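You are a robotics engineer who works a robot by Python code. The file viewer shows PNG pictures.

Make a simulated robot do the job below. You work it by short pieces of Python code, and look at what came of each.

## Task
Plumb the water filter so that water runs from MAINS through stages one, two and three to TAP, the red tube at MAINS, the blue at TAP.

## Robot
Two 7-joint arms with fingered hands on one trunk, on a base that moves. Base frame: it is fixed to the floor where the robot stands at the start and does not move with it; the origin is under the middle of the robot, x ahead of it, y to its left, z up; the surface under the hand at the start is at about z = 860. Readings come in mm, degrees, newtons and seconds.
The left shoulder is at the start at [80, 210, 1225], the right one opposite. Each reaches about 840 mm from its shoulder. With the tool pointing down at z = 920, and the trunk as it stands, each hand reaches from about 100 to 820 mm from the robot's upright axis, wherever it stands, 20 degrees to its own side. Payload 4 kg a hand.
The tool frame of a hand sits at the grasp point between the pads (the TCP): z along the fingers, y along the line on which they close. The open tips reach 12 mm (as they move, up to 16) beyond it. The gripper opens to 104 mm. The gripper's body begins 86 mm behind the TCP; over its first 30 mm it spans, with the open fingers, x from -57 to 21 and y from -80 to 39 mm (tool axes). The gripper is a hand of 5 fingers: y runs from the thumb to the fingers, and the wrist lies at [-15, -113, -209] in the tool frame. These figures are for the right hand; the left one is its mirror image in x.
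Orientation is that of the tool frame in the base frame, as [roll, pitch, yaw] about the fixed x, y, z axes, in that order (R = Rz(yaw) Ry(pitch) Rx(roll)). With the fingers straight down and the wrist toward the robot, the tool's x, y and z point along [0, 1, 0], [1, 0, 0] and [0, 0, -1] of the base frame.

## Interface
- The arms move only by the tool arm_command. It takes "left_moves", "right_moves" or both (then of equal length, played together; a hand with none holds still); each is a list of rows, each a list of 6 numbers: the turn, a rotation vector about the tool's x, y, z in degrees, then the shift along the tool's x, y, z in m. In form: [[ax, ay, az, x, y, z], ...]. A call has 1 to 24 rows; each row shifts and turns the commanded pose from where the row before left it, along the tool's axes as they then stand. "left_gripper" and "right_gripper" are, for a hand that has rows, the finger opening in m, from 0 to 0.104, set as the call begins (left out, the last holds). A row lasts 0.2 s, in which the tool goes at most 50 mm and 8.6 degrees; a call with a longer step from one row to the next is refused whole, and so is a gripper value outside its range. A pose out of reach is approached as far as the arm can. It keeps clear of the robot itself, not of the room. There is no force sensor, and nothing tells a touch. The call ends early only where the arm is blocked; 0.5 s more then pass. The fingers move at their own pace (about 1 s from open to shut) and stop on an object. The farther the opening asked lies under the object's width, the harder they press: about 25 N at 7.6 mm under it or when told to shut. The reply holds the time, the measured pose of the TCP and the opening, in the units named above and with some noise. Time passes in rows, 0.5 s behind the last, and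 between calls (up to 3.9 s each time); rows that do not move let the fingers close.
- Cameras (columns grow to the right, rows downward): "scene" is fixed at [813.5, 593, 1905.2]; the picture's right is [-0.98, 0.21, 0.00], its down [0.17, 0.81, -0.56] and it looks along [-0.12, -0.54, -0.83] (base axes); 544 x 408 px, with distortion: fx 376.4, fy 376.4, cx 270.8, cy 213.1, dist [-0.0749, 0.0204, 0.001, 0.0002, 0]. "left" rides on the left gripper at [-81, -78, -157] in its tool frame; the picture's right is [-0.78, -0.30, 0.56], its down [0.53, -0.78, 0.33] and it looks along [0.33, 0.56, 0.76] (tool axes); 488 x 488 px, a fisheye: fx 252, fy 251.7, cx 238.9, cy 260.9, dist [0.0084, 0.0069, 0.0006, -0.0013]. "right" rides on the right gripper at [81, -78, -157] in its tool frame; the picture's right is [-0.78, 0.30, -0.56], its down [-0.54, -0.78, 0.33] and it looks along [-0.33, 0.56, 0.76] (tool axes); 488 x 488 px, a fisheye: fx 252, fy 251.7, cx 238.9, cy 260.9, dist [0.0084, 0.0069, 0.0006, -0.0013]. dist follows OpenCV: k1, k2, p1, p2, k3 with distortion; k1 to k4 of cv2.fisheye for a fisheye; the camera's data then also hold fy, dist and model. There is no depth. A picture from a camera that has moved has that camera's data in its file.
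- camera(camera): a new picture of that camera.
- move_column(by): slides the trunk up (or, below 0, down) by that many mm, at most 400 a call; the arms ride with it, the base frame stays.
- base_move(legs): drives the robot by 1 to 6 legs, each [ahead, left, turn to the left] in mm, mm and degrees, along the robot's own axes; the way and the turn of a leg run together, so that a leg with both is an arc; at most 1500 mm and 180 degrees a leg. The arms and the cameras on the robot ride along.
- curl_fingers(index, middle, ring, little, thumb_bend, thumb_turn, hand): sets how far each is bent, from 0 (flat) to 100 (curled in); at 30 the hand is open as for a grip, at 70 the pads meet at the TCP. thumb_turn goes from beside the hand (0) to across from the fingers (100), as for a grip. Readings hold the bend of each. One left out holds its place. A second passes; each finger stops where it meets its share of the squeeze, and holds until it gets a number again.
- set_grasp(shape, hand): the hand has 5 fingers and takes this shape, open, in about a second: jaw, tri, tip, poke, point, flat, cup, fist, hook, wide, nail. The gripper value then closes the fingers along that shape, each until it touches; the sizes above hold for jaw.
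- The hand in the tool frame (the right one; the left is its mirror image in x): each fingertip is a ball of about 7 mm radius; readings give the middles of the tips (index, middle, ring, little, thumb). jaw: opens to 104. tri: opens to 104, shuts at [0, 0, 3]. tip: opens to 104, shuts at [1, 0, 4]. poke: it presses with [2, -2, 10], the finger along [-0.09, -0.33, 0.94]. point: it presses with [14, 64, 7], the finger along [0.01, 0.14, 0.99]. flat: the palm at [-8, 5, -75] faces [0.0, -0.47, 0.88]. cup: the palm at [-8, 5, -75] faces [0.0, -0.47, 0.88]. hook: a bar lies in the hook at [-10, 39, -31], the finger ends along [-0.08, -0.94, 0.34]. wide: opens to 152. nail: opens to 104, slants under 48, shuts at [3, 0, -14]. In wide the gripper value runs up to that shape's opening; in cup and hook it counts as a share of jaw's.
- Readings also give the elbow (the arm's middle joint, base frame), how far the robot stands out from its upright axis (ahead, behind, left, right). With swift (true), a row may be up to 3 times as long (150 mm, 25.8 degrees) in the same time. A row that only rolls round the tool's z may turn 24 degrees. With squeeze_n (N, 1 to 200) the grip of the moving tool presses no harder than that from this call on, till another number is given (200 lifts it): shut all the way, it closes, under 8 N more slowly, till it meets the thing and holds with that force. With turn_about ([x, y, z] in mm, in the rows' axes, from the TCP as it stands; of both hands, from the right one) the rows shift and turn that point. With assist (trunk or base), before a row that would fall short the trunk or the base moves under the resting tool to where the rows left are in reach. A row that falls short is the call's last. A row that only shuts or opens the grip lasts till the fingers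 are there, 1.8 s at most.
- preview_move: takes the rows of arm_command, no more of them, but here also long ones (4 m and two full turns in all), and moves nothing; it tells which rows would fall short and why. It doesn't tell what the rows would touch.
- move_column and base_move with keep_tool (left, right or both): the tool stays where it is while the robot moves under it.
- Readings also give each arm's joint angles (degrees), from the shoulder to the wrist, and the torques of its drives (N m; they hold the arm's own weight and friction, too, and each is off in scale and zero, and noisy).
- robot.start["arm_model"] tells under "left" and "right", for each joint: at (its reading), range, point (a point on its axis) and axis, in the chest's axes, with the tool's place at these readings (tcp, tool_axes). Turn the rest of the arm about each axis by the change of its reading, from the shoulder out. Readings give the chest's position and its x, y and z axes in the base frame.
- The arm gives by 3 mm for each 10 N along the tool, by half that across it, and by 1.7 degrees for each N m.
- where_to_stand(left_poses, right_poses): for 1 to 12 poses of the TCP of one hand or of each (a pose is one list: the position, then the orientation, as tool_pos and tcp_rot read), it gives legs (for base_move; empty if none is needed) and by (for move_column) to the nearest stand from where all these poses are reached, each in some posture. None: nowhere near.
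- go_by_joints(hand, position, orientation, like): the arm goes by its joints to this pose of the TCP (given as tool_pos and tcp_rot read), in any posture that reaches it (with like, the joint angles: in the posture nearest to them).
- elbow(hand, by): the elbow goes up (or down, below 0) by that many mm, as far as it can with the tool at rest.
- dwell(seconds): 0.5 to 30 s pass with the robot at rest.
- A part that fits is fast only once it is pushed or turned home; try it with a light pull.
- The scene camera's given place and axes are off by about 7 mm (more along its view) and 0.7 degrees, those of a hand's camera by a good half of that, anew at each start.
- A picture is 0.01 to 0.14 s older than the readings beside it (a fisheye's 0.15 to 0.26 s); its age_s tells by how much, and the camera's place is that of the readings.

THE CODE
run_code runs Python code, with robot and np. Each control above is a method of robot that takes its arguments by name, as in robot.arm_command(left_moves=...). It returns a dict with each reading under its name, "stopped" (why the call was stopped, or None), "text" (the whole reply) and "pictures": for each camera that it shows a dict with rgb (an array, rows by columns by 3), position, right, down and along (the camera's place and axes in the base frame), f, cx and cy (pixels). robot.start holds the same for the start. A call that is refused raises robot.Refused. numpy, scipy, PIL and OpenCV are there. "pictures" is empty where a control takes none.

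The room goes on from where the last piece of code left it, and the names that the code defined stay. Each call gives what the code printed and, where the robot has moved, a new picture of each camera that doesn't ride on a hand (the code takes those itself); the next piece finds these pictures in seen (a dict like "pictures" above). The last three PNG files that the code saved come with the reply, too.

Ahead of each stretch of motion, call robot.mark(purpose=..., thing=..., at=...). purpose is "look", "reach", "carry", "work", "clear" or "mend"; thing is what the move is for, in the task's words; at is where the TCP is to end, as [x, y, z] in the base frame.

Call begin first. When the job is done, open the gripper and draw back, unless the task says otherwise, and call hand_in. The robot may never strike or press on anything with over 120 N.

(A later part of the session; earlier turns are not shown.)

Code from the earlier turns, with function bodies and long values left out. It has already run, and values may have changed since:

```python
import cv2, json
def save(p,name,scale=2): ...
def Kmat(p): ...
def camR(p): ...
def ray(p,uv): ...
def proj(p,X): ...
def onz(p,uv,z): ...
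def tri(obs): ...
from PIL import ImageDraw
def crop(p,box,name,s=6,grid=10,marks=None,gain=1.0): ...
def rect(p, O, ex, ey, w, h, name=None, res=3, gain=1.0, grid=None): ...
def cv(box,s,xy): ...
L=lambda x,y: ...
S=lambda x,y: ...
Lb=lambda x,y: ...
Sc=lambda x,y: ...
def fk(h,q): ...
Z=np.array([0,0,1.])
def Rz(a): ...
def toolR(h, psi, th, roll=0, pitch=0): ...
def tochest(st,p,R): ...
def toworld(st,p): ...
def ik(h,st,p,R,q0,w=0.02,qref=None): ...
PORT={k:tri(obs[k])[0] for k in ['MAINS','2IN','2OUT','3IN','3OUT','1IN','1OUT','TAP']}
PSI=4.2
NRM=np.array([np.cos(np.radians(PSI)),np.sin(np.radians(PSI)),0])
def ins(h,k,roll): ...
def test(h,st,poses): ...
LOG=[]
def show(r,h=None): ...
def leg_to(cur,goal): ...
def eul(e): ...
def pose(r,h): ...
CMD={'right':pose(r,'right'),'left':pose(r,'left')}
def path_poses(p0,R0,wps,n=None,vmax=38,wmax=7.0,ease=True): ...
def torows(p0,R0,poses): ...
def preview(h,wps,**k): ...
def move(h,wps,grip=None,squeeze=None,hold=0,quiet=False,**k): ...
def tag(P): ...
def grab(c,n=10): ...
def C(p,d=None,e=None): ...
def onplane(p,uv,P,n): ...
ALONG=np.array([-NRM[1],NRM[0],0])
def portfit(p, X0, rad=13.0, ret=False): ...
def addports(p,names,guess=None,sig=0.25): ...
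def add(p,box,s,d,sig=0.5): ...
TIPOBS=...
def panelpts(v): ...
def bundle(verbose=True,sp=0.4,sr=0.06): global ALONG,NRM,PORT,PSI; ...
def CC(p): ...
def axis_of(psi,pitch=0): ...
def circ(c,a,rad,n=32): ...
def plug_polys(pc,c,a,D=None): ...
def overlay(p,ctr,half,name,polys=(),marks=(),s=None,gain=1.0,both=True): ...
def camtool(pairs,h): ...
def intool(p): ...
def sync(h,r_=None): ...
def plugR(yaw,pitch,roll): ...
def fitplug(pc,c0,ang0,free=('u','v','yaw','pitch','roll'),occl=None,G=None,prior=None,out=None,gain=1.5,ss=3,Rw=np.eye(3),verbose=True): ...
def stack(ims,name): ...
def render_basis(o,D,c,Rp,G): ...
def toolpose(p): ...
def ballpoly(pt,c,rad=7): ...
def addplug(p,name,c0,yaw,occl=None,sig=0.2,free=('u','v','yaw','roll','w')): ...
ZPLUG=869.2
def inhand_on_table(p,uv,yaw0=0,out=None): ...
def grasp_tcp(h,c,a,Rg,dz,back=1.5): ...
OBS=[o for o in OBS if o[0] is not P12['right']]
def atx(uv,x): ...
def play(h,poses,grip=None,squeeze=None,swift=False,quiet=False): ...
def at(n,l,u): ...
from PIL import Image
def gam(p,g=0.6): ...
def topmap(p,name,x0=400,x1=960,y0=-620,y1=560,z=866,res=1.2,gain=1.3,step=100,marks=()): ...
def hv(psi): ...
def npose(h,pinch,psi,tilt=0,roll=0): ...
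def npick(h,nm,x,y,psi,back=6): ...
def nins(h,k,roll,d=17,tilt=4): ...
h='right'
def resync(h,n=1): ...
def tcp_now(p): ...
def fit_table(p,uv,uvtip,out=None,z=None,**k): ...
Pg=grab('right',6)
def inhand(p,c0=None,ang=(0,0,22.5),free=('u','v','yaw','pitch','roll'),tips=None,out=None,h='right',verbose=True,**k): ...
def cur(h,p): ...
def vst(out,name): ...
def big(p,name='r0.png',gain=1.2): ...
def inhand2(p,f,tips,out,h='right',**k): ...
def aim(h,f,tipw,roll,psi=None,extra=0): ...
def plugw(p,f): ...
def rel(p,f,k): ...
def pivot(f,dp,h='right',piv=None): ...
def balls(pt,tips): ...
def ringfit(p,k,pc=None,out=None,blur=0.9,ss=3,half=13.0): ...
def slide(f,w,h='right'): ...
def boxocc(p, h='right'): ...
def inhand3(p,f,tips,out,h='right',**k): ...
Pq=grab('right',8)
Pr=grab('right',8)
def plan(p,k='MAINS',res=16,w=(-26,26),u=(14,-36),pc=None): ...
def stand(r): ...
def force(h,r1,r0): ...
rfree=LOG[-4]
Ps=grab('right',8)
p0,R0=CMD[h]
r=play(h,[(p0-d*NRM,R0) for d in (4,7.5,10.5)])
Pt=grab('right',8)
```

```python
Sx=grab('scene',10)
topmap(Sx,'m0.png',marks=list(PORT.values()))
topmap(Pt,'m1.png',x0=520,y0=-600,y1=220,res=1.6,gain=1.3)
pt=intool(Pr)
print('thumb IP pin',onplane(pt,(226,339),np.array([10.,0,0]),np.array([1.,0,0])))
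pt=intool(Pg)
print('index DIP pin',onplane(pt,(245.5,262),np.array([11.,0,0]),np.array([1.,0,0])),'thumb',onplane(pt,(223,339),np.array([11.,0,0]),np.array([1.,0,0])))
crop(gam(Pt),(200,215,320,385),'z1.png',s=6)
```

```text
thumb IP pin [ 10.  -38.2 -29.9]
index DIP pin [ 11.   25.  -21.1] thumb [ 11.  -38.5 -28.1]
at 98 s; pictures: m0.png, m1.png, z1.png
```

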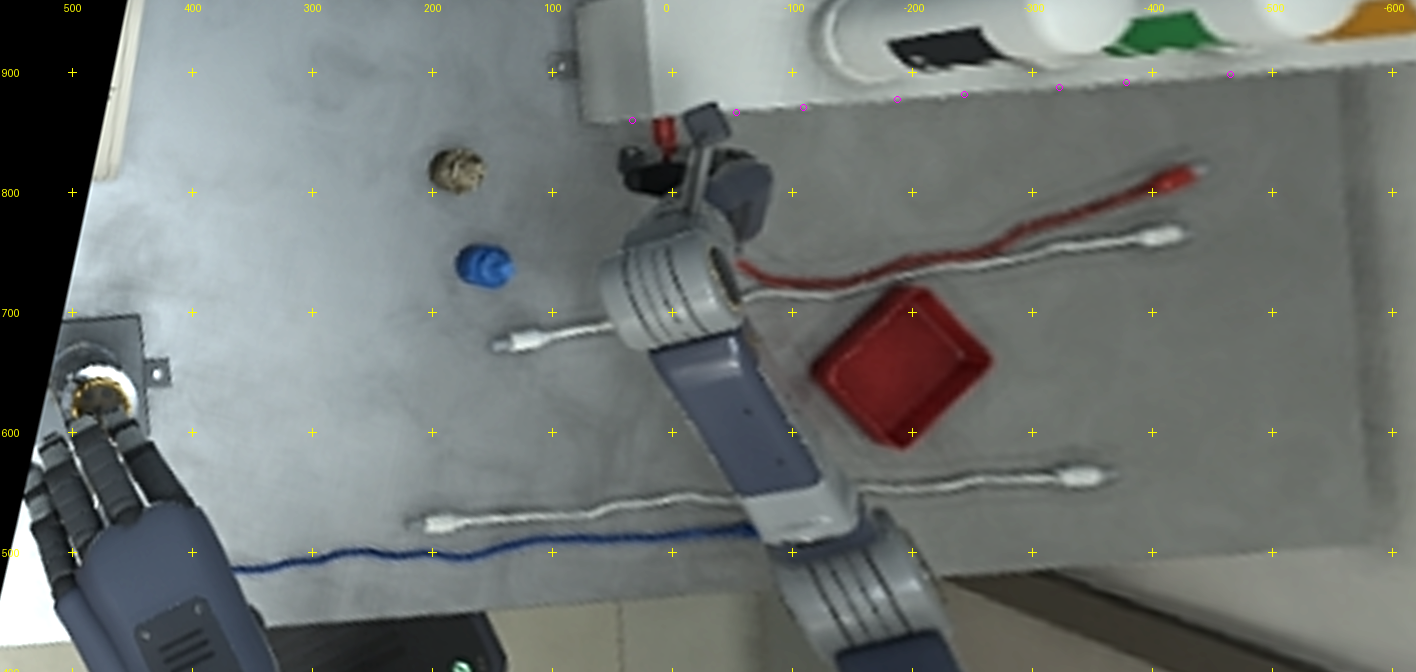

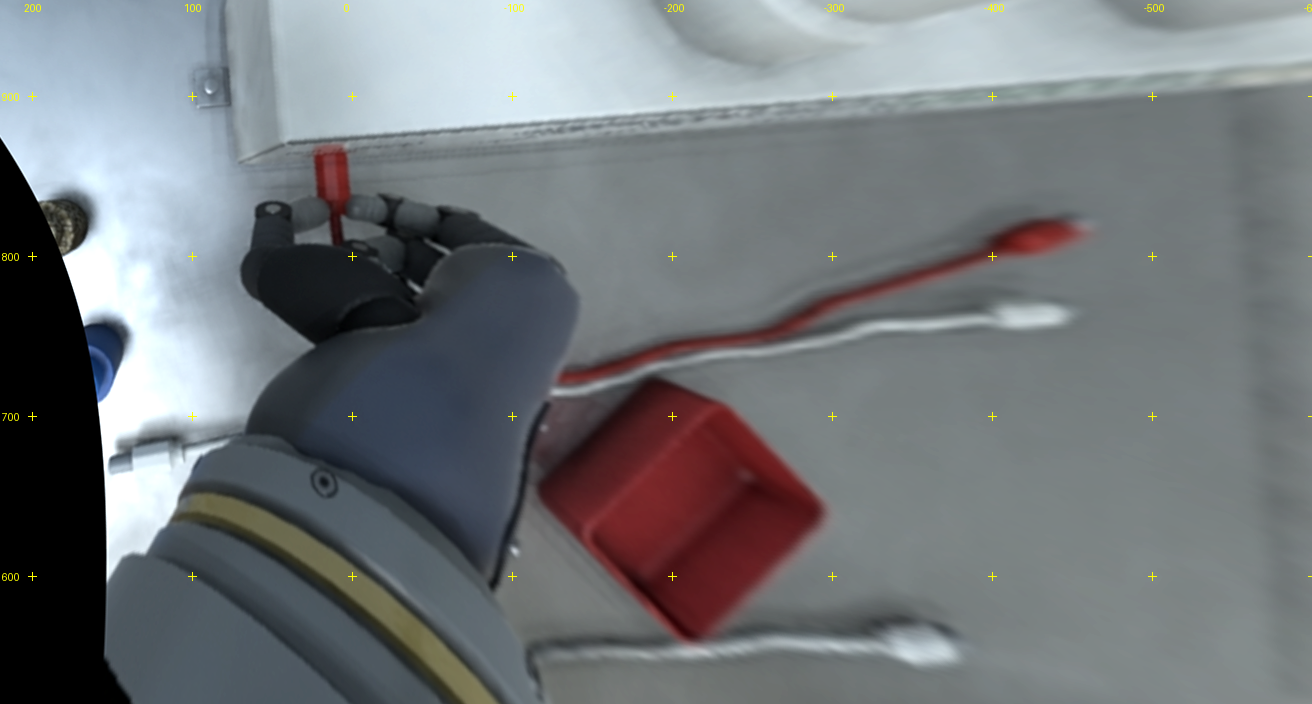

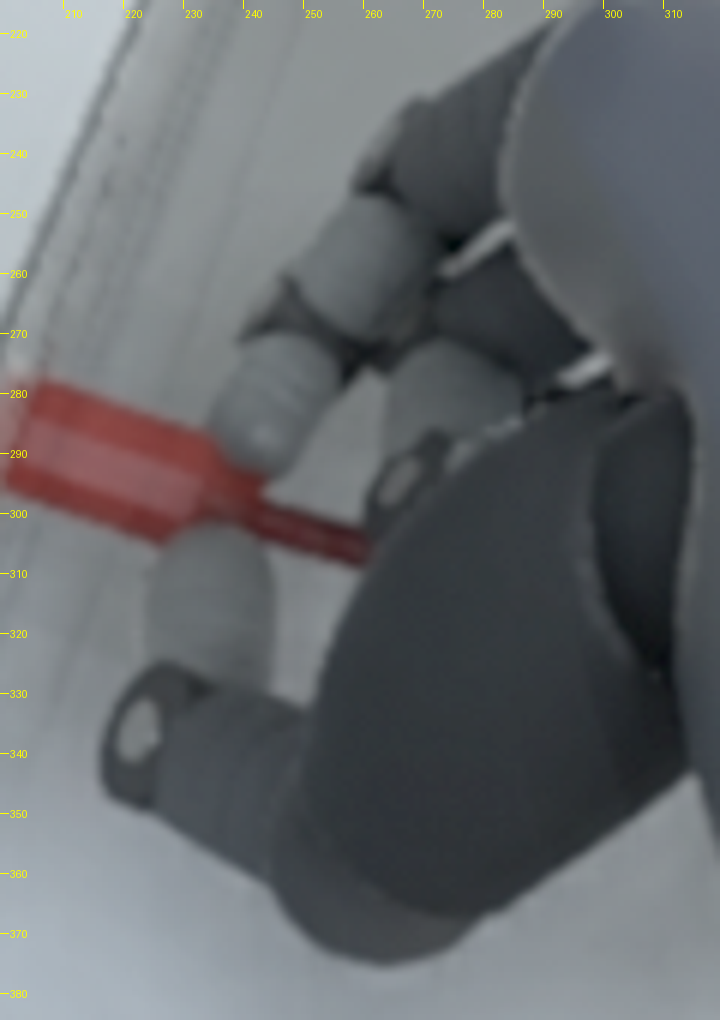

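```python
def npick(h,nm,x,y,psi,back=6,tilt=20): return (nm,)+npose(h,np.array([x,y,ZPLUG+2.8])-back*hv(psi),psi,tilt)
def nins(h,k,roll,d=24,tilt=21): 
    sg=1 if h=='right' else -1
    return (k+'/%d/%d'%(roll,d),)+npose(h,PORT[k]-d*NRM+3*Z,PSI-3*sg,tilt,roll)
h='left'
P_=[npick(h,'redR',812,-420,-72),nins(h,'1IN',3,70),nins(h,'1IN',3),npick(h,'W1R',763,-410,-87),nins(h,'1OUT',2,70),nins(h,'1OUT',2),npick(h,'W2R',565,-335,-86),nins(h,'3IN',3,70),nins(h,'3IN',3),npick(h,'BlueR',523,-72,-86),nins(h,'TAP',20,70),nins(h,'TAP',20)]
for st in [(165,-160,-38,1225),(165,-160,-38,1300),(170,-190,-30,1260),(165,-160,-38,1420)]:
    test(h,st,P_)
```

```text
stand (165, -160, -38, 1225)
  redR err 0.0 q [-31.  45.  46.  62. -48. -58.  58.] d 494 elb [ 414. -234. 1003.] wr [ 678. -370. 1049.]
  1IN/3/70 err 0.0 q [-20.  70.  61.  27. -93. -95. 140.] d 574 elb [ 489. -285. 1113.] wr [ 746. -441. 1095.]
  1IN/3/24 err 45.5 q [ -3.  79.  45.   2. -81. -94. 152.] d 599 elb [ 568. -241. 1155.] wr [ 809. -418. 1121.]
  W1R err 0.0 q [-37.  35.  48.  77. -31. -60.  38.] d 445 elb [ 384. -202.  973.] wr [ 647. -327. 1049.]
  1OUT/2/70 err 145.9 q [ -4.  85.  45.   2. -79. -97. 166.] d 599 elb [ 568. -249. 1185.] wr [ 805. -433. 1179.]
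  1OUT/2/24 err 231.9 q [  3.  90.  42.   2. -77. -94. 169.] d 599 elb [ 594. -223. 1211.] wr [ 851. -377. 1235.]
  W2R err 0.0 q [-50.  -5.  20. 114. -28. -81.  76.] d 292 elb [348.   2. 927.] wr [ 447. -254. 1049.]
  3IN/3/70 err 0.0 q [-30.  60.  72.  66. -94. -84. 113.] d 482 elb [ 436. -285. 1071.] wr [ 735. -306. 1095.]
  3IN/3/24 err 0.0 q [-20.  63.  69.  54. -95. -83. 116.] d 517 elb [ 482. -274. 1085.] wr [ 781. -303. 1095.]
  BlueR err 72.9 q [ -27.   60.  147.  137.   16. -101.  -90.] d 184 elb [ 461. -288. 1091.] wr [ 434.   11. 1067.]
  TAP/20/70 err 213.7 q [-1. 79. 95.  2. 59. 96. -5.] d 599 elb [ 572. -241. 1169.] wr [ 819. -402. 1109.]
  TAP/20/24 err 299.9 q [ 7. 81. 86.  2. 67. 97.  1.] d 599 elb [ 600. -209. 1178.] wr [ 870. -334. 1135.]
stand (165, -160, -38, 1300)
  redR err 0.0 q [-28.  41.  45.  51. -51. -47.  67.] d 525 elb [ 419. -218. 1066.] wr [ 678. -370. 1049.]
  1IN/3/70 err 0.0 q [-11.  67.  47.   8. -80. -90. 153.] d 595 elb [ 522. -254. 1170.] wr [ 746. -441. 1095.]
  1IN/3/24 err 111.1 q [  0.  76.  40.   2. -77. -87. 160.] d 599 elb [ 575. -226. 1213.] wr [ 821. -391. 1163.]
  W1R err 0.0 q [-30.  29.  38.  67. -28. -50.  47.] d 480 elb [ 394. -166. 1030.] wr [ 647. -327. 1049.]
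  1OUT/2/70 err 215.5 q [ -1.  82.  40.   2. -76. -90. 172.] d 599 elb [ 576. -237. 1245.] wr [ 820. -412. 1228.]
  1OUT/2/24 err 280.6 q [  4.  87.  38.   2. -75. -87. 172.] d 599 elb [ 596. -217. 1267.] wr [ 855. -370. 1274.]
  W2R err 0.0 q [-47.  -9.  16. 103. -30. -68.  86.] d 342 elb [ 345.   25. 1007.] wr [ 447. -254. 1049.]
  3IN/3/70 err 0.0 q [-26.  51.  67.  57. -85. -82. 122.] d 507 elb [ 439. -253. 1105.] wr [ 735. -306. 1095.]
  3IN/3/24 err 0.0 q [-15.  56.  65.  44. -89. -80. 125.] d 540 elb [ 487. -247. 1126.] wr [ 781. -303. 1095.]
  BlueR err 583.6 q [ -80.   67.  147.  144.   95. -110.  -81.] d 149 elb [ 214. -285. 1198.] wr [ 425.  -73. 1173.]
  TAP/20/70 err 273.3 q [  -9.   63.  147.    2.  164.  -98. -172.] d 599 elb [ 535. -249. 1181.] wr [ 722. -425. 1024.]
  TAP/20/24 err 409.1 q [  -5.   57.  147.    2.  164. -115. -172.] d 599 elb [ 540. -225. 1151.] wr [ 726. -373.  967.]
stand (170, -190, -30, 1260)
  redR err 0.0 q [-34.  43.  43.  55. -48. -53.  62.] d 513 elb [ 414. -227. 1032.] wr [ 678. -370. 1049.]
  1IN/3/70 err 0.0 q [-21.  69.  52.  16. -85. -93. 146.] d 589 elb [ 503. -268. 1140.] wr [ 746. -441. 1095.]
  1IN/3/24 err 92.4 q [ -7.  78.  42.   2. -79. -90. 156.] d 599 elb [ 566. -231. 1187.] wr [ 816. -395. 1150.]
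  W1R err 0.0 q [-39.  33.  42.  71. -28. -55.  41.] d 466 elb [ 384. -189. 1000.] wr [ 647. -327. 1049.]
  1OUT/2/70 err 197.1 q [ -9.  85.  42.   2. -78. -93. 169.] d 599 elb [ 566. -241. 1218.] wr [ 813. -412. 1212.]
  1OUT/2/24 err 278.4 q [ -3.  90.  40.   2. -76. -90. 172.] d 599 elb [ 588. -217. 1244.] wr [ 851. -361. 1266.]
  W2R err 0.0 q [-51.  -7.  16. 109. -27. -73.  77.] d 315 elb [328.   8. 964.] wr [ 447. -254. 1049.]
  3IN/3/70 err 0.0 q [-33.  56.  67.  60. -88. -84. 117.] d 500 elb [ 437. -270. 1085.] wr [ 735. -306. 1095.]
  3IN/3/24 err 0.0 q [-23.  60.  65.  47. -91. -81. 121.] d 535 elb [ 484. -260. 1105.] wr [ 781. -303. 1095.]
  BlueR err 87.5 q [-47.  54. 147. 130.  23. -92. -80.] d 219 elb [ 388. -294. 1098.] wr [ 442.    1. 1071.]
  TAP/20/70 err 266.9 q [ -6.  74. 100.   2.  53.  98.  -1.] d 599 elb [ 565. -231. 1183.] wr [ 815. -374. 1097.]
  TAP/20/24 err 347.7 q [ 2. 77. 90.  2. 61. 99.  5.] d 599 elb [ 590. -200. 1193.] wr [ 862. -310. 1125.]
stand (165, -160, -38, 1420)
  redR err 0.0 q [-12.  46.  32.  12. -76. -31. 104.] d 592 elb [ 479. -202. 1199.] wr [ 678. -370. 1049.]
  1IN/3/70 err 199.8 q [  0.  70.  34.   2. -75. -78. 172.] d 599 elb [ 566. -219. 1301.] wr [ 805. -384. 1222.]
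  1IN/3/24 err 311.4 q [  7.  77.  30.   2. -75. -75. 172.] d 599 elb [ 597. -199. 1339.] wr [ 859. -341. 1300.]
  W1R err 0.0 q [-17.  29.  24.  39. -37. -29.  66.] d 552 elb [ 423. -153. 1150.] wr [ 647. -327. 1049.]
  1OUT/2/70 err 316.3 q [ -0.  79.  29.   2. -72. -79. 172.] d 599 elb [ 578. -229. 1348.] wr [ 822. -403. 1320.]
  1OUT/2/24 err 389.8 q [  4.  84.  28.   2. -73. -77. 172.] d 599 elb [ 598. -212. 1374.] wr [ 856. -366. 1372.]
  W2R err 0.0 q [-41.  -8.  10.  79. -39. -49. 100.] d 438 elb [ 341.   16. 1125.] wr [ 447. -254. 1049.]
  3IN/3/70 err 0.0 q [-12.  43.  49.  32. -74. -76. 142.] d 566 elb [ 472. -200. 1193.] wr [ 735. -306. 1095.]
  3IN/3/24 err 0.0 q [  4.  54.  39.   7. -77. -73. 151.] d 596 elb [ 542. -183. 1232.] wr [ 781. -303. 1095.]
  BlueR err 0.0 q [-15. -48.  14.  95. -33. -12.  87.] d 377 elb [ 209.  144. 1233.] wr [ 405.    9. 1049.]
  TAP/20/70 err 387.0 q [-14.  86.  -1.   2. -29. -56. 172.] d 599 elb [ 539. -275. 1379.] wr [ 724. -512. 1389.]
  TAP/20/24 err 279.4 q [-10.  80.   2.   2. -32. -62. 171.] d 599 elb [ 551. -259. 1352.] wr [ 752. -481. 1333.]
at 98 s; pictures: none, as the robot has not moved
```

```python
stB=(172,-215,-42,1180)
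test('left',stB,[npick('left','redR',812,-420,-72),nins('left','1IN',3,70),nins('left','1IN',3),npick('left','W1R',763,-410,-87),nins('left','1OUT',2,70),nins('left','1OUT',2),nins('left','TAP',25,70),nins('left','TAP',25),nins('left','3IN',3)])
test('left',stB[:3]+(1330,),[npick('left','W2R',565,-335,-86),nins('left','3IN',3,70),nins('left','3IN',3)])
test('left',stB[:3]+(1430,),[npick('left','BlueR',523,-72,-86)])
stA=(150.9,120.1,26.1,1225)
def b2w(st,p): return Rz(st[2])@np.array([p[0],p[1],0.])+np.array([st[0],st[1],p[2]])
def w2b(st,p): return Rz(st[2]).T@(np.array(p)-[st[0],st[1],0])
tuck=(b2w(stA,(374,-24,950)),toolR('right',80+26.1,25));print(tuck[0])
q,e,pts=ik('right',stA,*tuck,LOG[-1]['right_joint angles']);print(q.round(),e,[w2b(stA,x).round() for x in pts[[1,3,5]]])
trav=(b2w(stA,(520,250,1075)),toolR('left',-35+26.1,20));print(trav[0],b2w(stB,(520,250,1075)))
q,e,pts=ik('left',stA,*trav,LOG[-1]['left_joint angles']);print(q.round(),e,[w2b(stA,x).round() for x in pts[[1,3,5]]])
sync('left')
p0,R0=CMD['right']
wr=[(p0+np.array([-4,0,14]),R0),(p0+np.array([-45,0,62]),toolR('right',10,23)),(np.array([660,120,975.]),toolR('right',55,24)),tuck]
pr_=[(p0+3*NRM,R0)]*2+path_poses(p0+3*NRM,R0,wr,vmax=42,wmax=8)
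pl_=path_poses(*CMD['left'],[trav],n=len(pr_))
print(len(pr_),len(pl_))
print(robot.preview_move(right_moves=torows(p0,R0,pr_),left_moves=torows(*CMD['left'],pl_))['text'])
```

```text
stand (172, -215, -42, 1180)
  redR err 0.0 q [-33.  41.  54.  83. -42. -66.  43.] d 425 elb [ 405. -296.  947.] wr [ 678. -370. 1049.]
  1IN/3/70 err 0.0 q [ -27.   69.   72.   57. -102.  -90.  120.] d 508 elb [ 453. -376. 1070.] wr [ 746. -441. 1095.]
  1IN/3/24 err 0.0 q [ -16.   71.   67.   44. -100.  -91.  123.] d 541 elb [ 502. -359. 1077.] wr [ 791. -437. 1095.]
  W1R err 0.0 q [-46.  44.  75.  95. -32. -65.  14.] d 376 elb [ 359. -315.  961.] wr [ 647. -327. 1049.]
  1OUT/2/70 err 0.0 q [ -22.   73.   68.   39. -102.  -96.  131.] d 552 elb [ 478. -373. 1085.] wr [ 750. -500. 1094.]
  1OUT/2/24 err 0.0 q [-10.  76.  59.  21. -95. -97. 137.] d 582 elb [ 536. -345. 1096.] wr [ 796. -496. 1094.]
  TAP/25/70 err 0.0 q [-23.  77.  71.  39. -88. -86. 138.] d 552 elb [ 475. -381. 1106.] wr [ 747. -509. 1121.]
  TAP/25/24 err 0.0 q [-11.  79.  64.  21. -83. -85. 143.] d 582 elb [ 533. -353. 1116.] wr [ 793. -505. 1121.]
  3IN/3/24 err 0.0 q [-18.  65.  72.  72. -96. -80. 100.] d 462 elb [ 488. -351. 1047.] wr [ 781. -303. 1095.]
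stand (172, -215, -42, 1330)
  W2R err 0.0 q [-38. -24.  11. 107. -31. -59.  92.] d 326 elb [ 343.   27. 1063.] wr [ 447. -254. 1049.]
  3IN/3/70 err 0.0 q [-22.  40.  66.  67. -74. -80. 116.] d 477 elb [ 435. -283. 1094.] wr [ 735. -306. 1095.]
  3IN/3/24 err 0.0 q [-12.  48.  68.  56. -83. -74. 117.] d 511 elb [ 482. -297. 1124.] wr [ 781. -303. 1095.]
stand (172, -215, -42, 1430)
  BlueR err 0.0 q [-11. -53.  21.  89.  -2.   1.  59.] d 400 elb [ 212.   87. 1266.] wr [ 405.    9. 1049.]
[497.3 263.1 950. ]
[ 39.  -0. -71. 130.  -9. -87.  47.] 9.044687796993405e-14 [array([  76., -209., 1226.]), array([  59., -219.,  926.]), array([ 244., -105., 1133.])]
[ 507.9  573.4 1075. ] [ 725.7 -377.2 1075. ]
[-52.  76.  70. 110. -67. -75.   9.] 1.8539942071541111e-13 [array([  76.,  212., 1225.]), array([ 240.,  -27., 1144.]), array([ 385.,  206., 1267.])]
18 18
every row is in reach
left fingertips at the last pose, as now bent (base frame): [[521.0, 631.0, 1075.0], [506.0, 634.0, 1069.0], [489.0, 638.0, 1067.0], [468.0, 638.0, 1079.0], [497.0, 516.0, 1074.0]]
right fingertips at the last pose, as now bent (base frame): [[508.0, 265.0, 963.0], [506.0, 232.0, 998.0], [509.0, 214.0, 999.0], [511.0, 201.0, 998.0], [488.0, 257.0, 964.0]]
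at 98 s; pictures: scene
```

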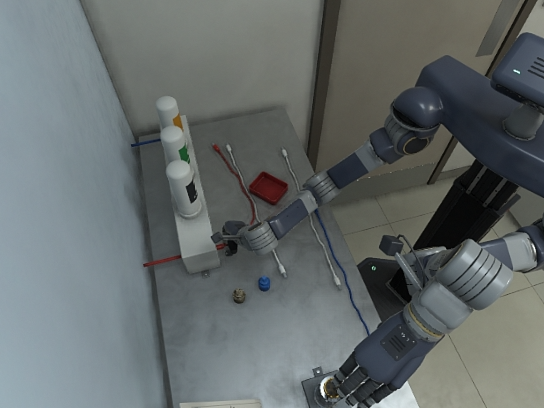

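```python
def both(pr_,pl_,gr=None,gl=None,squeeze=None):
    for i in range(0,len(pr_),24):
        a=dict(right_moves=torows(*CMD['right'],pr_[i:i+24]),left_moves=torows(*CMD['left'],pl_[i:i+24]))
        if i==0:
            if gr is not None: a['right_gripper']=gr/1000
            if gl is not None: a['left_gripper']=gl/1000
            if squeeze is not None: a['squeeze_n']=squeeze
        r=robot.arm_command(**a);LOG.append(r)
        if r['stopped']: print('STOPPED',r['text']);sync('right');sync('left');return r
        CMD['right']=pr_[i:i+24][-1];CMD['left']=pl_[i:i+24][-1]
    for h in ('right','left'): print(h,r['t'],r[h+'_tool_pos'],'err',(pose(r,h)[0]-CMD[h][0]).round(1),'q',r[h+'_joint angles'],'elbow',r[h+'_elbow'])
    return r
def track(h,st,poses,q):
    for i,(p,R) in enumerate(poses):
        q,e,pts=ik(h,st,p,R,q,qref=q)
        if i%3==0 or e>1 or i==len(poses)-1: print(i,p.round(),'e %.0f'%e,q.round(),'elb',pts[3].round(),'wr',pts[5].round())
    return q
p0,R0=CMD['right']
hang=(b2w(stA,(35,-275,520)),toolR('right',26.1+45,0,26))
wr=[(p0+np.array([-3,0,16]),R0),(p0+np.array([-50,-12,62]),toolR('right',4,22,3)),(np.array([625,-190,955.]),toolR('right',18,20,6)),(np.array([455,-300,915.]),toolR('right',34,14,12)),(np.array([365,-270,770.]),toolR('right',50,6,19)),hang]
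pr_=[(p0+3*NRM,R0)]*2+path_poses(p0+3*NRM,R0,wr,vmax=46,wmax=8)
print(len(pr_))
track('right',stA,pr_,LOG[-1]['right_joint angles'])
trav=(b2w(stA,(545,255,1125)),toolR('left',-42+26.1,16))
pl_=path_poses(*CMD['left'],[trav],n=16);pl_+=[pl_[-1]]*(len(pr_)-len(pl_))
track('left',stA,pl_[:16],LOG[-1]['left_joint angles'])
k=len(pr_)-24
sel=list(range(0,len(pr_)-2*k))+list(range(len(pr_)-2*k+1,len(pr_),2))
print(robot.preview_move(right_moves=torows(p0,R0,[pr_[i] for i in sel]),left_moves=torows(*CMD['left'],[pl_[i] for i in sel]))['text'])
```

```text
28
0 [835.  30. 897.] e 0 [  28.   45.  -41.   67.  -12. -104.  122.] elb [ 515.  -52. 1005.] wr [ 738.  130. 1091.]
3 [812.  27. 938.] e 0 [  26.   44.  -35.   77.  -17. -112.  116.] elb [507. -46. 998.] wr [ 714.  125. 1132.]
4 [780.  17. 959.] e 8 [  25.   39.  -30.   88.  -23. -115.  108.] elb [487. -41. 982.] wr [ 680.  113. 1153.]
5 [753.  -3. 959.] e 4 [  25.   32.  -25.   97.  -28. -115.  100.] elb [458. -40. 963.] wr [ 651.   88. 1155.]
6 [728. -35. 959.] e 0 [  28.   26.  -21.  105.  -30. -114.   91.] elb [428. -45. 949.] wr [ 624.   50. 1156.]
9 [ 654. -156.  956.] e 0 [  45.   12.   -6.  123.  -19. -104.   60.] elb [354. -50. 928.] wr [ 545.  -88. 1157.]
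12 [ 556. -248.  946.] e 0 [  65.    9.   13.  127.    5. -104.   23.] elb [336. -47. 926.] wr [ 451. -203. 1156.]
15 [ 452. -300.  913.] e 0 [  80.   11.   27.  120.   17. -110.  -12.] elb [343. -60. 928.] wr [ 360. -280. 1132.]
18 [ 380. -280.  808.] e 0 [ 77.  -4.  36. 111.  20. -97. -36.] elb [299.   1. 927.] wr [ 316. -278. 1037.]
21 [ 339. -240.  697.] e 0 [ 71. -17.  36.  98.  25. -76. -48.] elb [246.  49. 944.] wr [ 296. -247.  932.]
24 [ 310. -172.  592.] e 0 [ 67. -27.  28.  83.  28. -52. -56.] elb [204.  73. 966.] wr [ 284. -182.  829.]
27 [ 303. -111.  520.] e 0 [ 65. -28.  18.  68.  27. -35. -57.] elb [194.  70. 969.] wr [ 289. -122.  758.]
0 [ 631.  494. 1265.] e 0 [ -27.   92.   27.   66.  -41. -110.  -11.] elb [ 427.  331. 1218.] wr [ 523.  457. 1474.]
3 [ 611.  513. 1237.] e 0 [ -34.   90.   38.   76.  -55. -104.  -13.] elb [ 422.  292. 1210.] wr [ 500.  465. 1443.]
6 [ 588.  534. 1207.] e 0 [-39.  89.  48.  84. -65. -97. -11.] elb [ 415.  261. 1207.] wr [ 478.  474. 1409.]
9 [ 566.  554. 1176.] e 0 [-43.  88.  55.  92. -70. -90.  -8.] elb [ 409.  243. 1202.] wr [ 457.  483. 1376.]
12 [ 543.  575. 1146.] e 0 [-44.  86.  60.  97. -72. -84.  -3.] elb [ 405.  234. 1194.] wr [ 439.  493. 1344.]
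15 [ 528.  589. 1125.] e 0 [-45.  85.  64. 101. -73. -80.   1.] elb [ 403.  231. 1190.] wr [ 428.  499. 1322.]
every row is in reach
left fingertips at the last pose, as now bent (base frame): [[548.0, 644.0, 1125.0], [533.0, 649.0, 1119.0], [516.0, 655.0, 1118.0], [496.0, 657.0, 1132.0], [510.0, 533.0, 1124.0]]
right fingertips at the last pose, as now bent (base frame): [[319.0, -112.0, 527.0], [325.0, -127.0, 572.0], [321.0, -143.0, 581.0], [317.0, -154.0, 586.0], [301.0, -106.0, 539.0]]
at 98 s; pictures: scene
```

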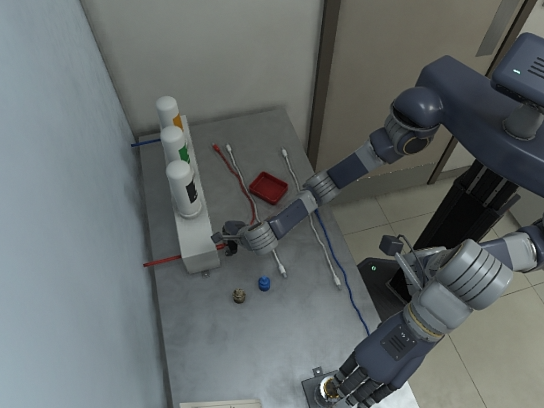

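```python
wr[1]=(p0+np.array([-50,-14,56]),toolR('right',6,27,5));wr[2]=(np.array([625,-190,950.]),toolR('right',20,24,8))
pr_=[(p0+3*NRM,R0)]*2+path_poses(p0+3*NRM,R0,wr,vmax=47,wmax=8)
pl_=path_poses(*CMD['left'],[trav],n=16);pl_+=[pl_[-1]]*(len(pr_)-len(pl_))
# one call: thin out the free-air tail into 24 rows where the step limit allows, else two calls
robot.mark(purpose='clear',thing='red tube at MAINS; right arm down to the side',at=hang[0].round().tolist())
r=both(pr_,pl_,gr=24)
Pu=grab('left',4);big(Pu,'l0.png')
```

```text
right 105.0 [304.3, -110.2, 519.4] err [ 1.   1.3 -0.6] q [84.5, -25.5, 15.0, 67.9, 24.3, -38.9, -71.4] elbow [242.4, 94.2, 961.7]
left 105.0 [524.7, 590.5, 1127.6] err [-3.4  1.6  2.6] q [-36.0, 71.8, 49.0, 102.5, -59.8, -95.2, 6.2] elbow [403.1, 281.8, 1117.9]
at 105 s; pictures: scene, l0.png
```

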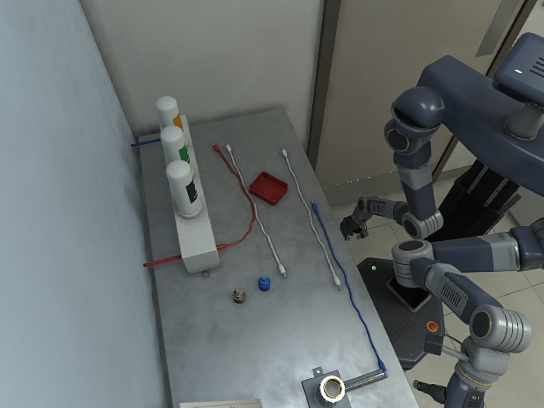

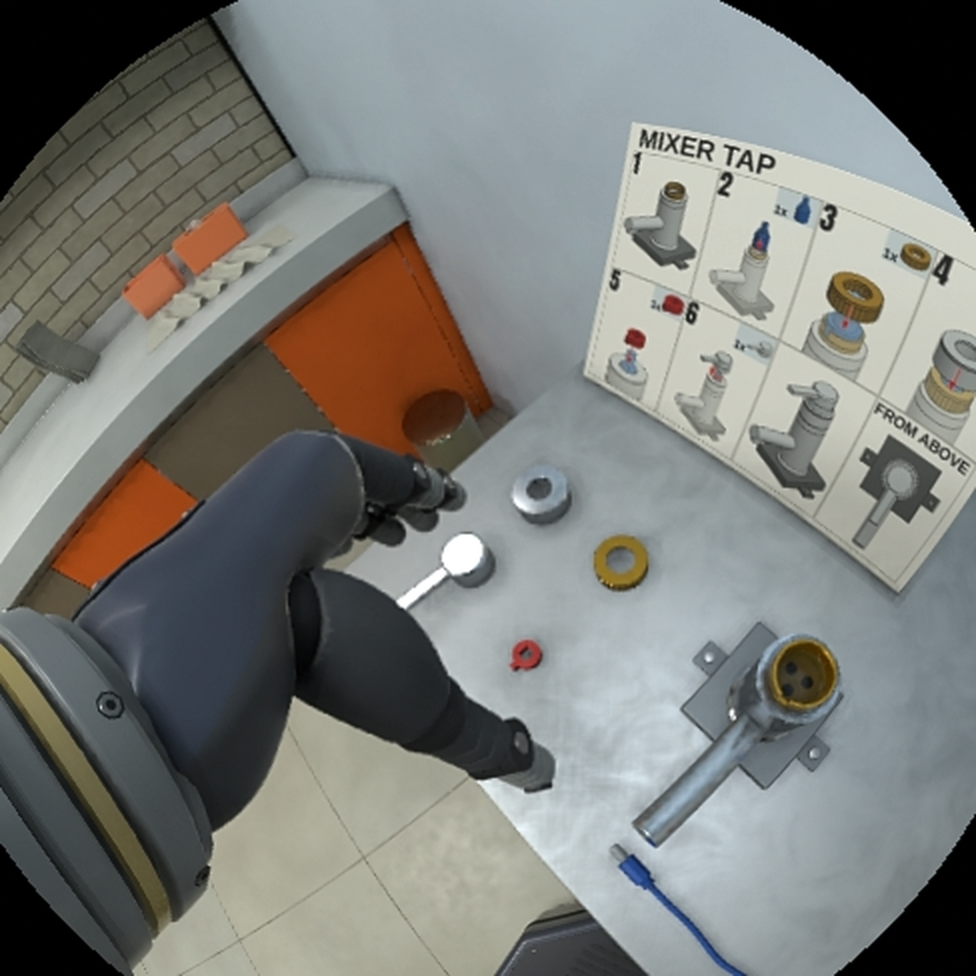

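```python
Sx=grab('scene',10);SA=Sx
cur0=r['robot x, y, heading'];M=(136,-50,-8);stB=(170,-215,-42)
legs=[leg_to(cur0,M),leg_to(M,stB)];print(legs)
robot.mark(purpose='reach',thing='red tube, right plug',at=[812,-414,857])
r=robot.base_move(legs=legs);LOG.append(r);print(r['text'])
r=robot.set_grasp(shape='nail',hand='left');LOG.append(r)
L1=grab('left',14);big(L1,'l0.png')
```

```text
[[-42.08906284002967, -168.10891681324583, -34.1], [102.03703050859406, -137.17561952414994, -34.0]]
t: 109.0
left_tool_pos: [743.2, -382.6, 1125.8]
left_tcp_rot: [-180.0, 16.1, 96.4]
left_opening: 103.7
left_shape: jaw
left_bend: [30.0, 30.0, 30.0, 30.0, 30.0, 97.0]
left_fingertips: [[-6.2, 57.9, 3.0], [11.3, 59.7, 3.9], [27.8, 59.2, -0.1], [43.2, 57.4, -19.3], [-0.4, -59.6, 1.7]]
left_joint angles: [-35.9, 71.9, 49.1, 102.4, -59.7, -95.3, 6.1]
left_joint torques: [-0.16, 14.5, -5.51, 1.2, 0.34, 1.31, 0.09]
left_elbow: [413.1, -388.8, 1120.2]
right_tool_pos: [10.7, -444.4, 520.1]
right_tcp_rot: [-153.8, 0.2, 3.5]
right_opening: 23.9
right_shape: nail
right_bend: [71.0, 93.0, 95.0, 96.0, 50.0, 100.0]
right_fingertips: [[2.2, 20.4, -12.9], [-8.5, -3.8, -48.2], [-24.4, -7.2, -55.2], [-35.5, -8.1, -62.2], [2.4, -20.5, -14.6]]
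right_joint angles: [84.5, -25.5, 15.1, 67.9, 24.4, -39.0, -71.5]
right_joint torques: [-0.68, -1.64, 0.22, 4.35, 0.16, 0.01, -0.12]
right_elbow: [177.2, -308.1, 961.0]
trunk travel left (down, up): [-599.0, 241.0]
robot x, y, heading: [171.4, -214.3, -41.5]
stands out: [598.0, 270.0, 341.0, 361.0]
chest position: [169.0, -218.4, 1224.8]
chest axes: [[0.7477, -0.6641, -0.0019], [0.6641, 0.7477, 0.0006], [0.001, -0.0017, 1.0]]
at 111 s; pictures: scene, l0.png
```

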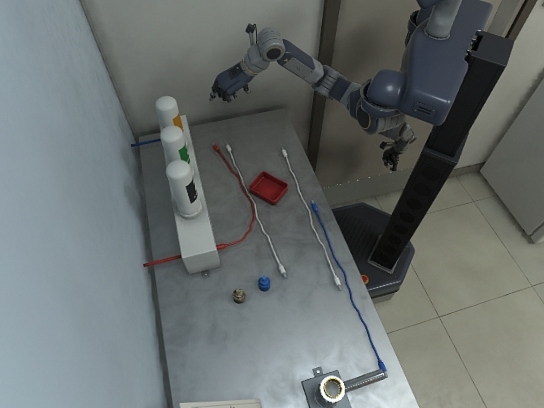

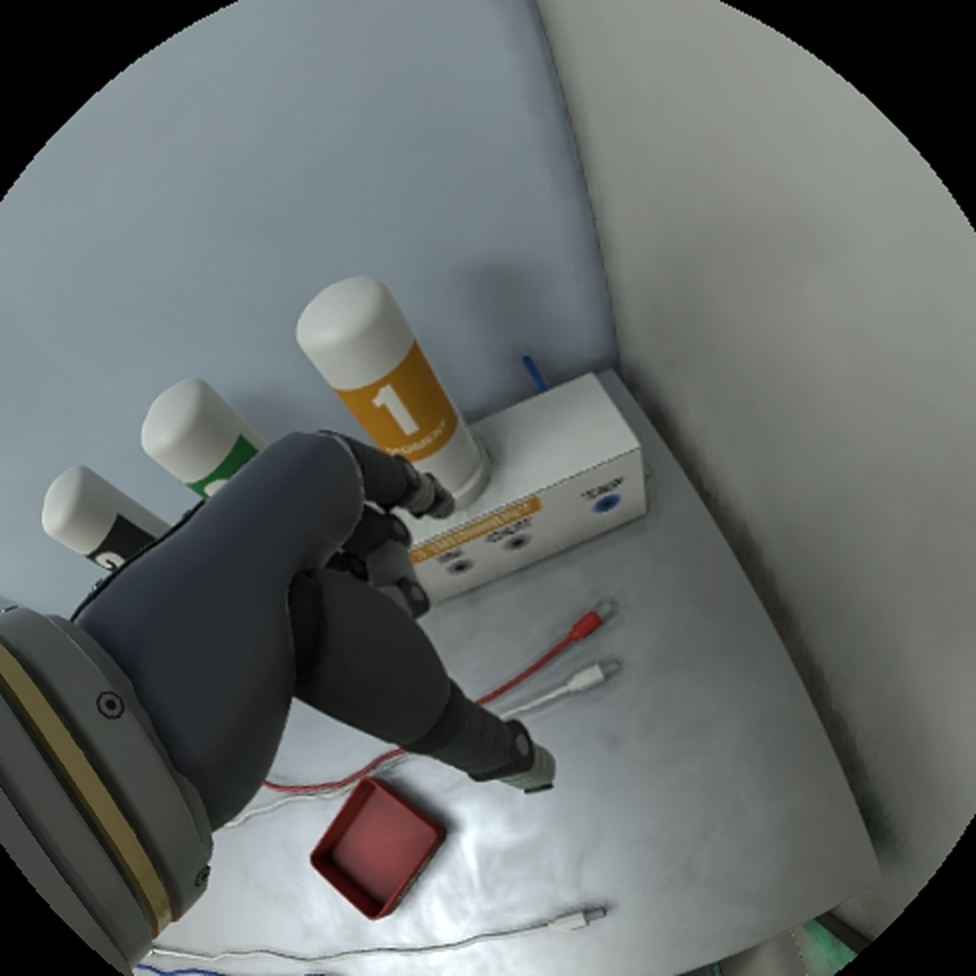

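```python
h='left'
def addrings(p,names,sig=0.25,out=None):
    for k in names: OBS.append((p,k,ringfit(p,k,out=out),sig))
print([ (o[1]) for o in OBS if o[0]['cam']=='left'],[(c,X) for c,p,X,uv,sg in TIPOBS])
out=[]
addrings(L1,['1IN','1OUT','TAP'],out=out);bundle(sp=0.8,sr=0.12)
cR,yR=fit_table(L1,(293,312.5),(304,303.5),out);cW,yW=fit_table(L1,(294,339),(308,332),out);c2,y2=fit_table(L1,(283,460),(301,456),out)
print(cR,yR,cW,yW,c2,y2);vst(out,'z0.png')
CMD[h]=tcp_now(L1)
nm,pg,Rg=npick(h,'redR',cR[0],cR[1],yR,back=7,tilt=19)
robot.mark(purpose='reach',thing='red tube, right plug',at=pg.round().tolist())
r=move(h,[(pg+np.array([-28,8,120]),toolR(h,yR-4,19)),(pg+np.array([-4,0,45]),Rg)],grip=22,vmax=32)
L2=grab('left',14);big(L2,'l0.png')
```

```text
['MAINS', '2IN', '2OUT', '3IN', '3OUT', '1IN', '1OUT', 'TAP', 'MAINS', '2IN', 'cTLf', 'cTLb', 'cBLf', 'cTRf', 'cTRb', 'redL', 'redR', 'w1L', 'pipeR', 'cTLf', 'cTLb', 'cBLf', 'redL', 'w1L', 'pipeR'] [('right', array([769. ,  -6.5, 922.2])), ('right', array([717. , -10.4, 923.1]))]
 ring 1IN px [-0.61, 0.04] mm (in,left,up) [0.22, 1.03, 0.35] view [0.49, 0.19, -0.85]
 ring 1OUT px [-0.24, -0.05] mm (in,left,up) [0.2, 0.36, 0.15] view [0.5, 0.07, -0.86]
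 ring TAP px [-0.15, -0.34] mm (in,left,up) [0.58, -0.0, 0.33] view [0.5, -0.12, -0.86]
cost 101.13109804282047 n 270
scene [2.4, -0.81, -1.53, -0.11, -0.06, -0.36] [3.84, 3.68, 4.49, 0.18, 0.19, 0.22]
left [2.01, -0.99, 1.43, 0.19, 0.27, 0.2] [1.39, 1.47, 1.71, 0.16, 0.15, 0.11]
right [3.38, 0.74, -5.86, -0.24, 0.24, -0.06] [0.41, 0.75, 1.21, 0.08, 0.07, 0.09]
panel [859.77, 33.13, 911.17, 4.4, 87.04, 55.98, 78.84] [0.51, 0.44, 1.45, 0.1, 0.2, 0.14, 0.19]
left [ 669.4 -423.7 1301.3] [0.06, -0.03, -0.27, 0.0, 0.02, -0.02] rms 0.11 worst 1IN 0.17
 fit {'u': (1.66, 0.17), 'v': (-0.04, 0.15), 'yaw': (-67.52, 0.58)} rms 2.64 it 9 c [ 812.  -414.3  869.4]
 fit {'u': (1.01, 0.11), 'v': (-1.26, 0.13), 'yaw': (-81.65, 0.38)} rms 2.59 it 9 c [ 766.1 -401.7  869.5]
 fit {'u': (2.29, 0.15), 'v': (0.82, 0.14), 'yaw': (-88.14, 0.45)} rms 7.24 it 9 c [ 566.  -334.9  868.9]
[ 812.  -414.3  869.2] -67.51930983249471 [ 766.2 -401.7  869.2] -81.654676668823 [ 566.1 -335.   869.2] -88.13547648140597
t 113.1 pos [ 810.9 -411.4  900.9] err [ 3.1 -1.5 -1.7] roterr [-0.22, 0.01, -0.01] open 22.4
 tips [-2.6, 18.8, -13.7] [-2.0, -18.8, -15.1] q [-38.4, 47.4, 65.5, 82.5, -51.6, -62.2, 42.6] elbow [390.8, -328.1, 1015.5] chest [169.6, -216.5, 1224.0]
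at 113 s; pictures: scene, z0.png, l0.png
```

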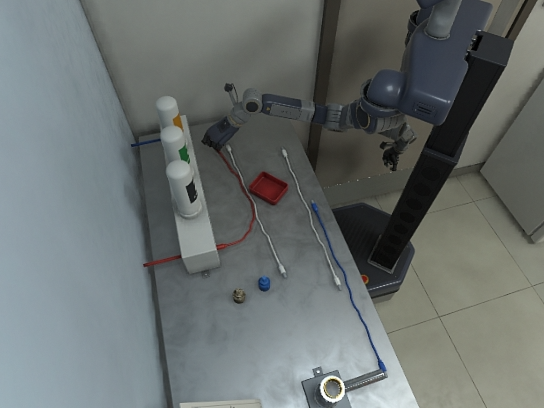

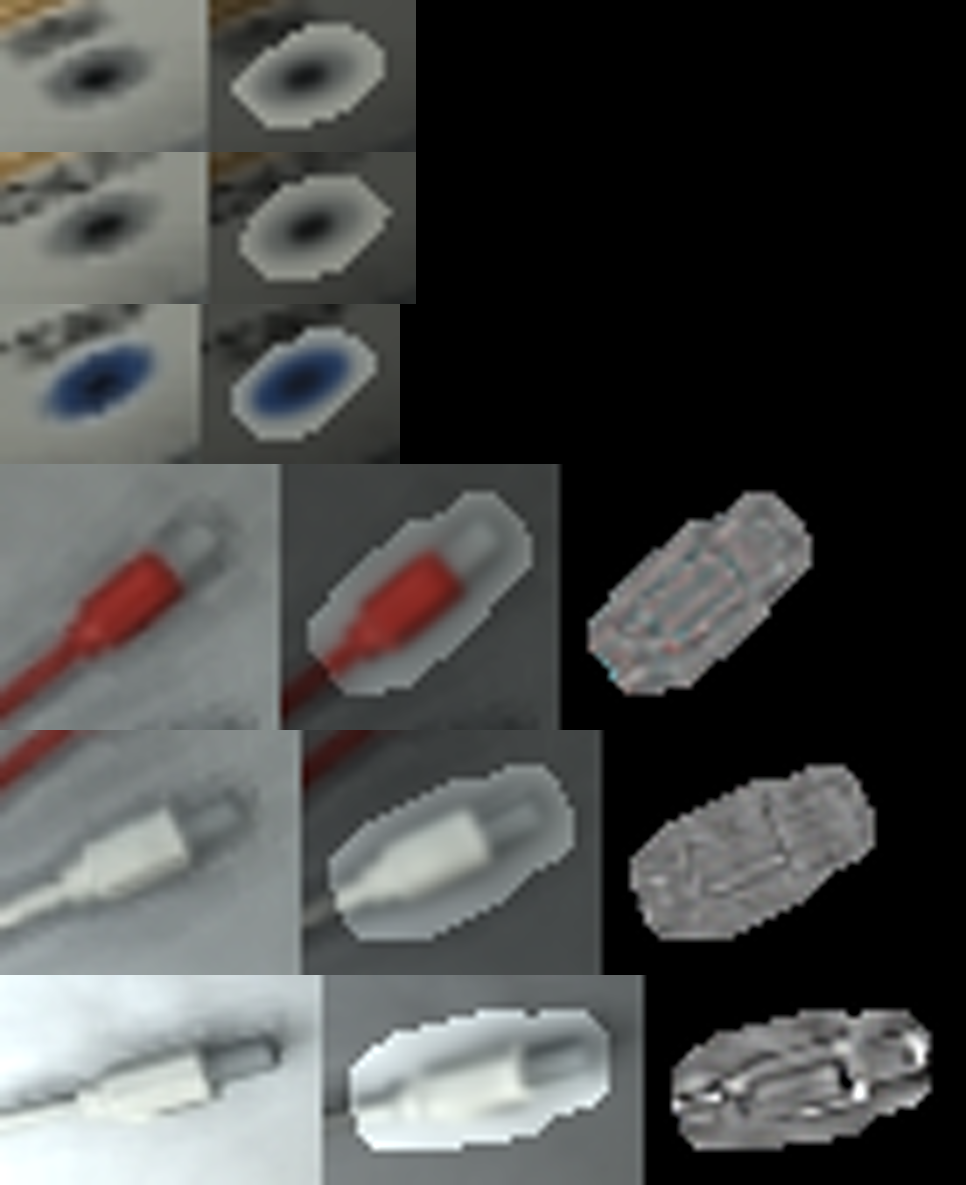

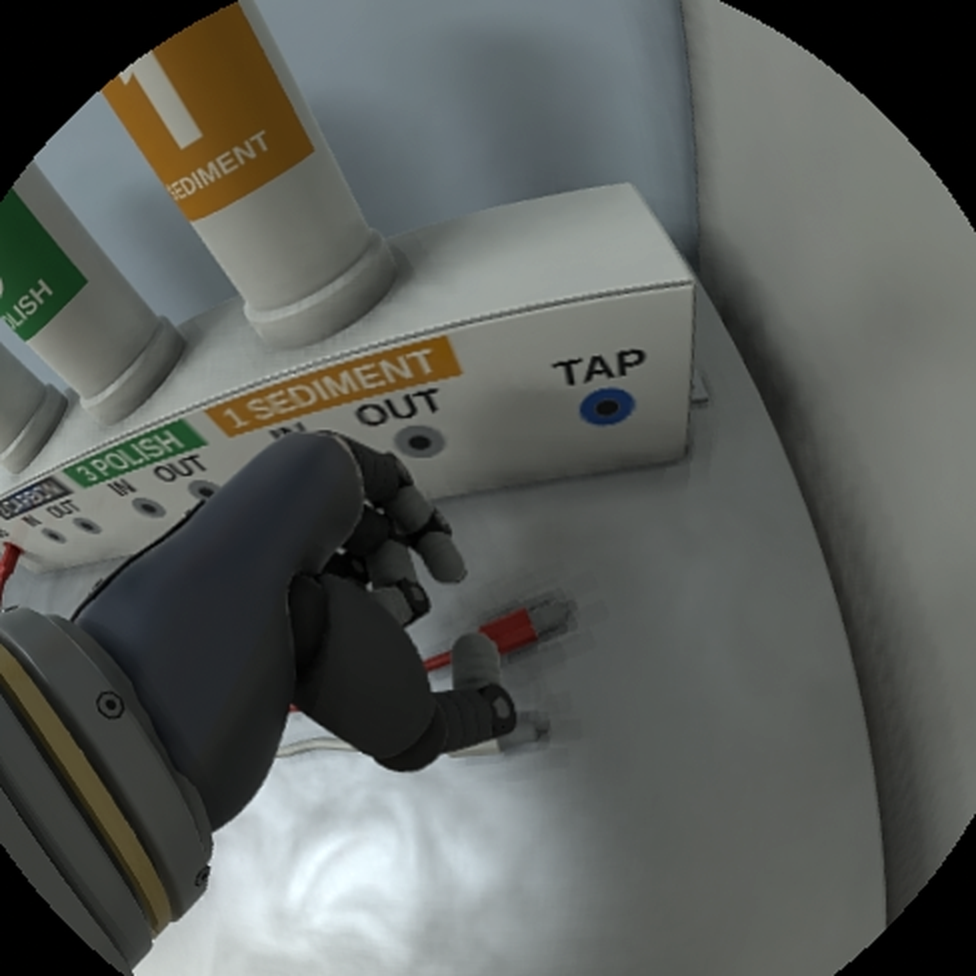

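```python
out=[]
addrings(L2,['2IN','2OUT','3IN','1OUT','TAP'],out=out);bundle(sp=0.8,sr=0.12)
tl=r['left_fingertips']
def thumbocc(p,tips):
    pt=intool(p);th=np.array(tips[4]);return cv2.convexHull(np.vstack([ballpoly(pt,th,8.4),ballpoly(pt,th+[0,-15,-4],8.4)]).astype(np.float32)).reshape(-1,2)
cR2,yR2=fit_table(L2,(254,316),(284,304),out,occl=[thumbocc(L2,tl)]);print(cR2,yR2,'tool',toolpose(L2)[0],tcp_now(L2)[0],CMD[h][0])
vst(out,'z0.png')
pt=intool(L2)
overlay(gam(L2,.7),(240,315),60,'z1.png',polys=balls(pt,tl)+plug_polys(CC(L2),cW,hv(yW)),gain=1.3)
```

```text
ring 2IN px [3.99, 0.97] mm (in,left,up) [1.23, -3.14, -6.3] view [0.33, 0.87, -0.37]
 ring 2OUT px [4.09, 0.9] mm (in,left,up) [1.13, -3.26, -5.61] view [0.37, 0.84, -0.41]
 ring 3IN px [3.9, 0.54] mm (in,left,up) [1.05, -3.19, -4.09] view [0.43, 0.76, -0.48]
 ring 1OUT px [2.29, 0.09] mm (in,left,up) [0.06, -1.94, -0.81] view [0.64, 0.31, -0.7]
 ring TAP px [-0.05, -0.09] mm (in,left,up) [0.06, 0.03, 0.06] view [0.67, -0.06, -0.74]
cost 120.46204374449903 n 280
scene [2.61, -0.76, -2.88, -0.13, -0.07, -0.39] [3.84, 3.68, 4.45, 0.18, 0.19, 0.22]
left [3.21, -0.96, -1.82, 0.17, -0.04, 0.29] [0.99, 1.19, 1.32, 0.15, 0.09, 0.09]
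right [3.33, 1.03, -5.62, -0.22, 0.2, -0.11] [0.41, 0.74, 1.19, 0.08, 0.07, 0.08]
panel [859.87, 33.4, 910.62, 4.47, 87.14, 56.08, 78.91] [0.49, 0.43, 1.41, 0.09, 0.18, 0.13, 0.18]
left [ 748.  -462.3 1074.6] [-0.85, 0.27, 0.73, 0.25, 0.03, -0.1] rms 0.11 worst 2OUT 0.16
 fit {'u': (0.1, 0.14), 'v': (0.23, 0.1), 'yaw': (-68.6, 0.47)} rms 3.21 it 9 c [ 813.  -414.9  869.1]
[ 813.  -414.9  869.2] -68.59595183992107 tool [ 810.2 -408.5  900.7] [ 811.  -409.4  899.8] [ 807.8 -409.9  902.6]
at 113 s; pictures: z0.png, z1.png
```

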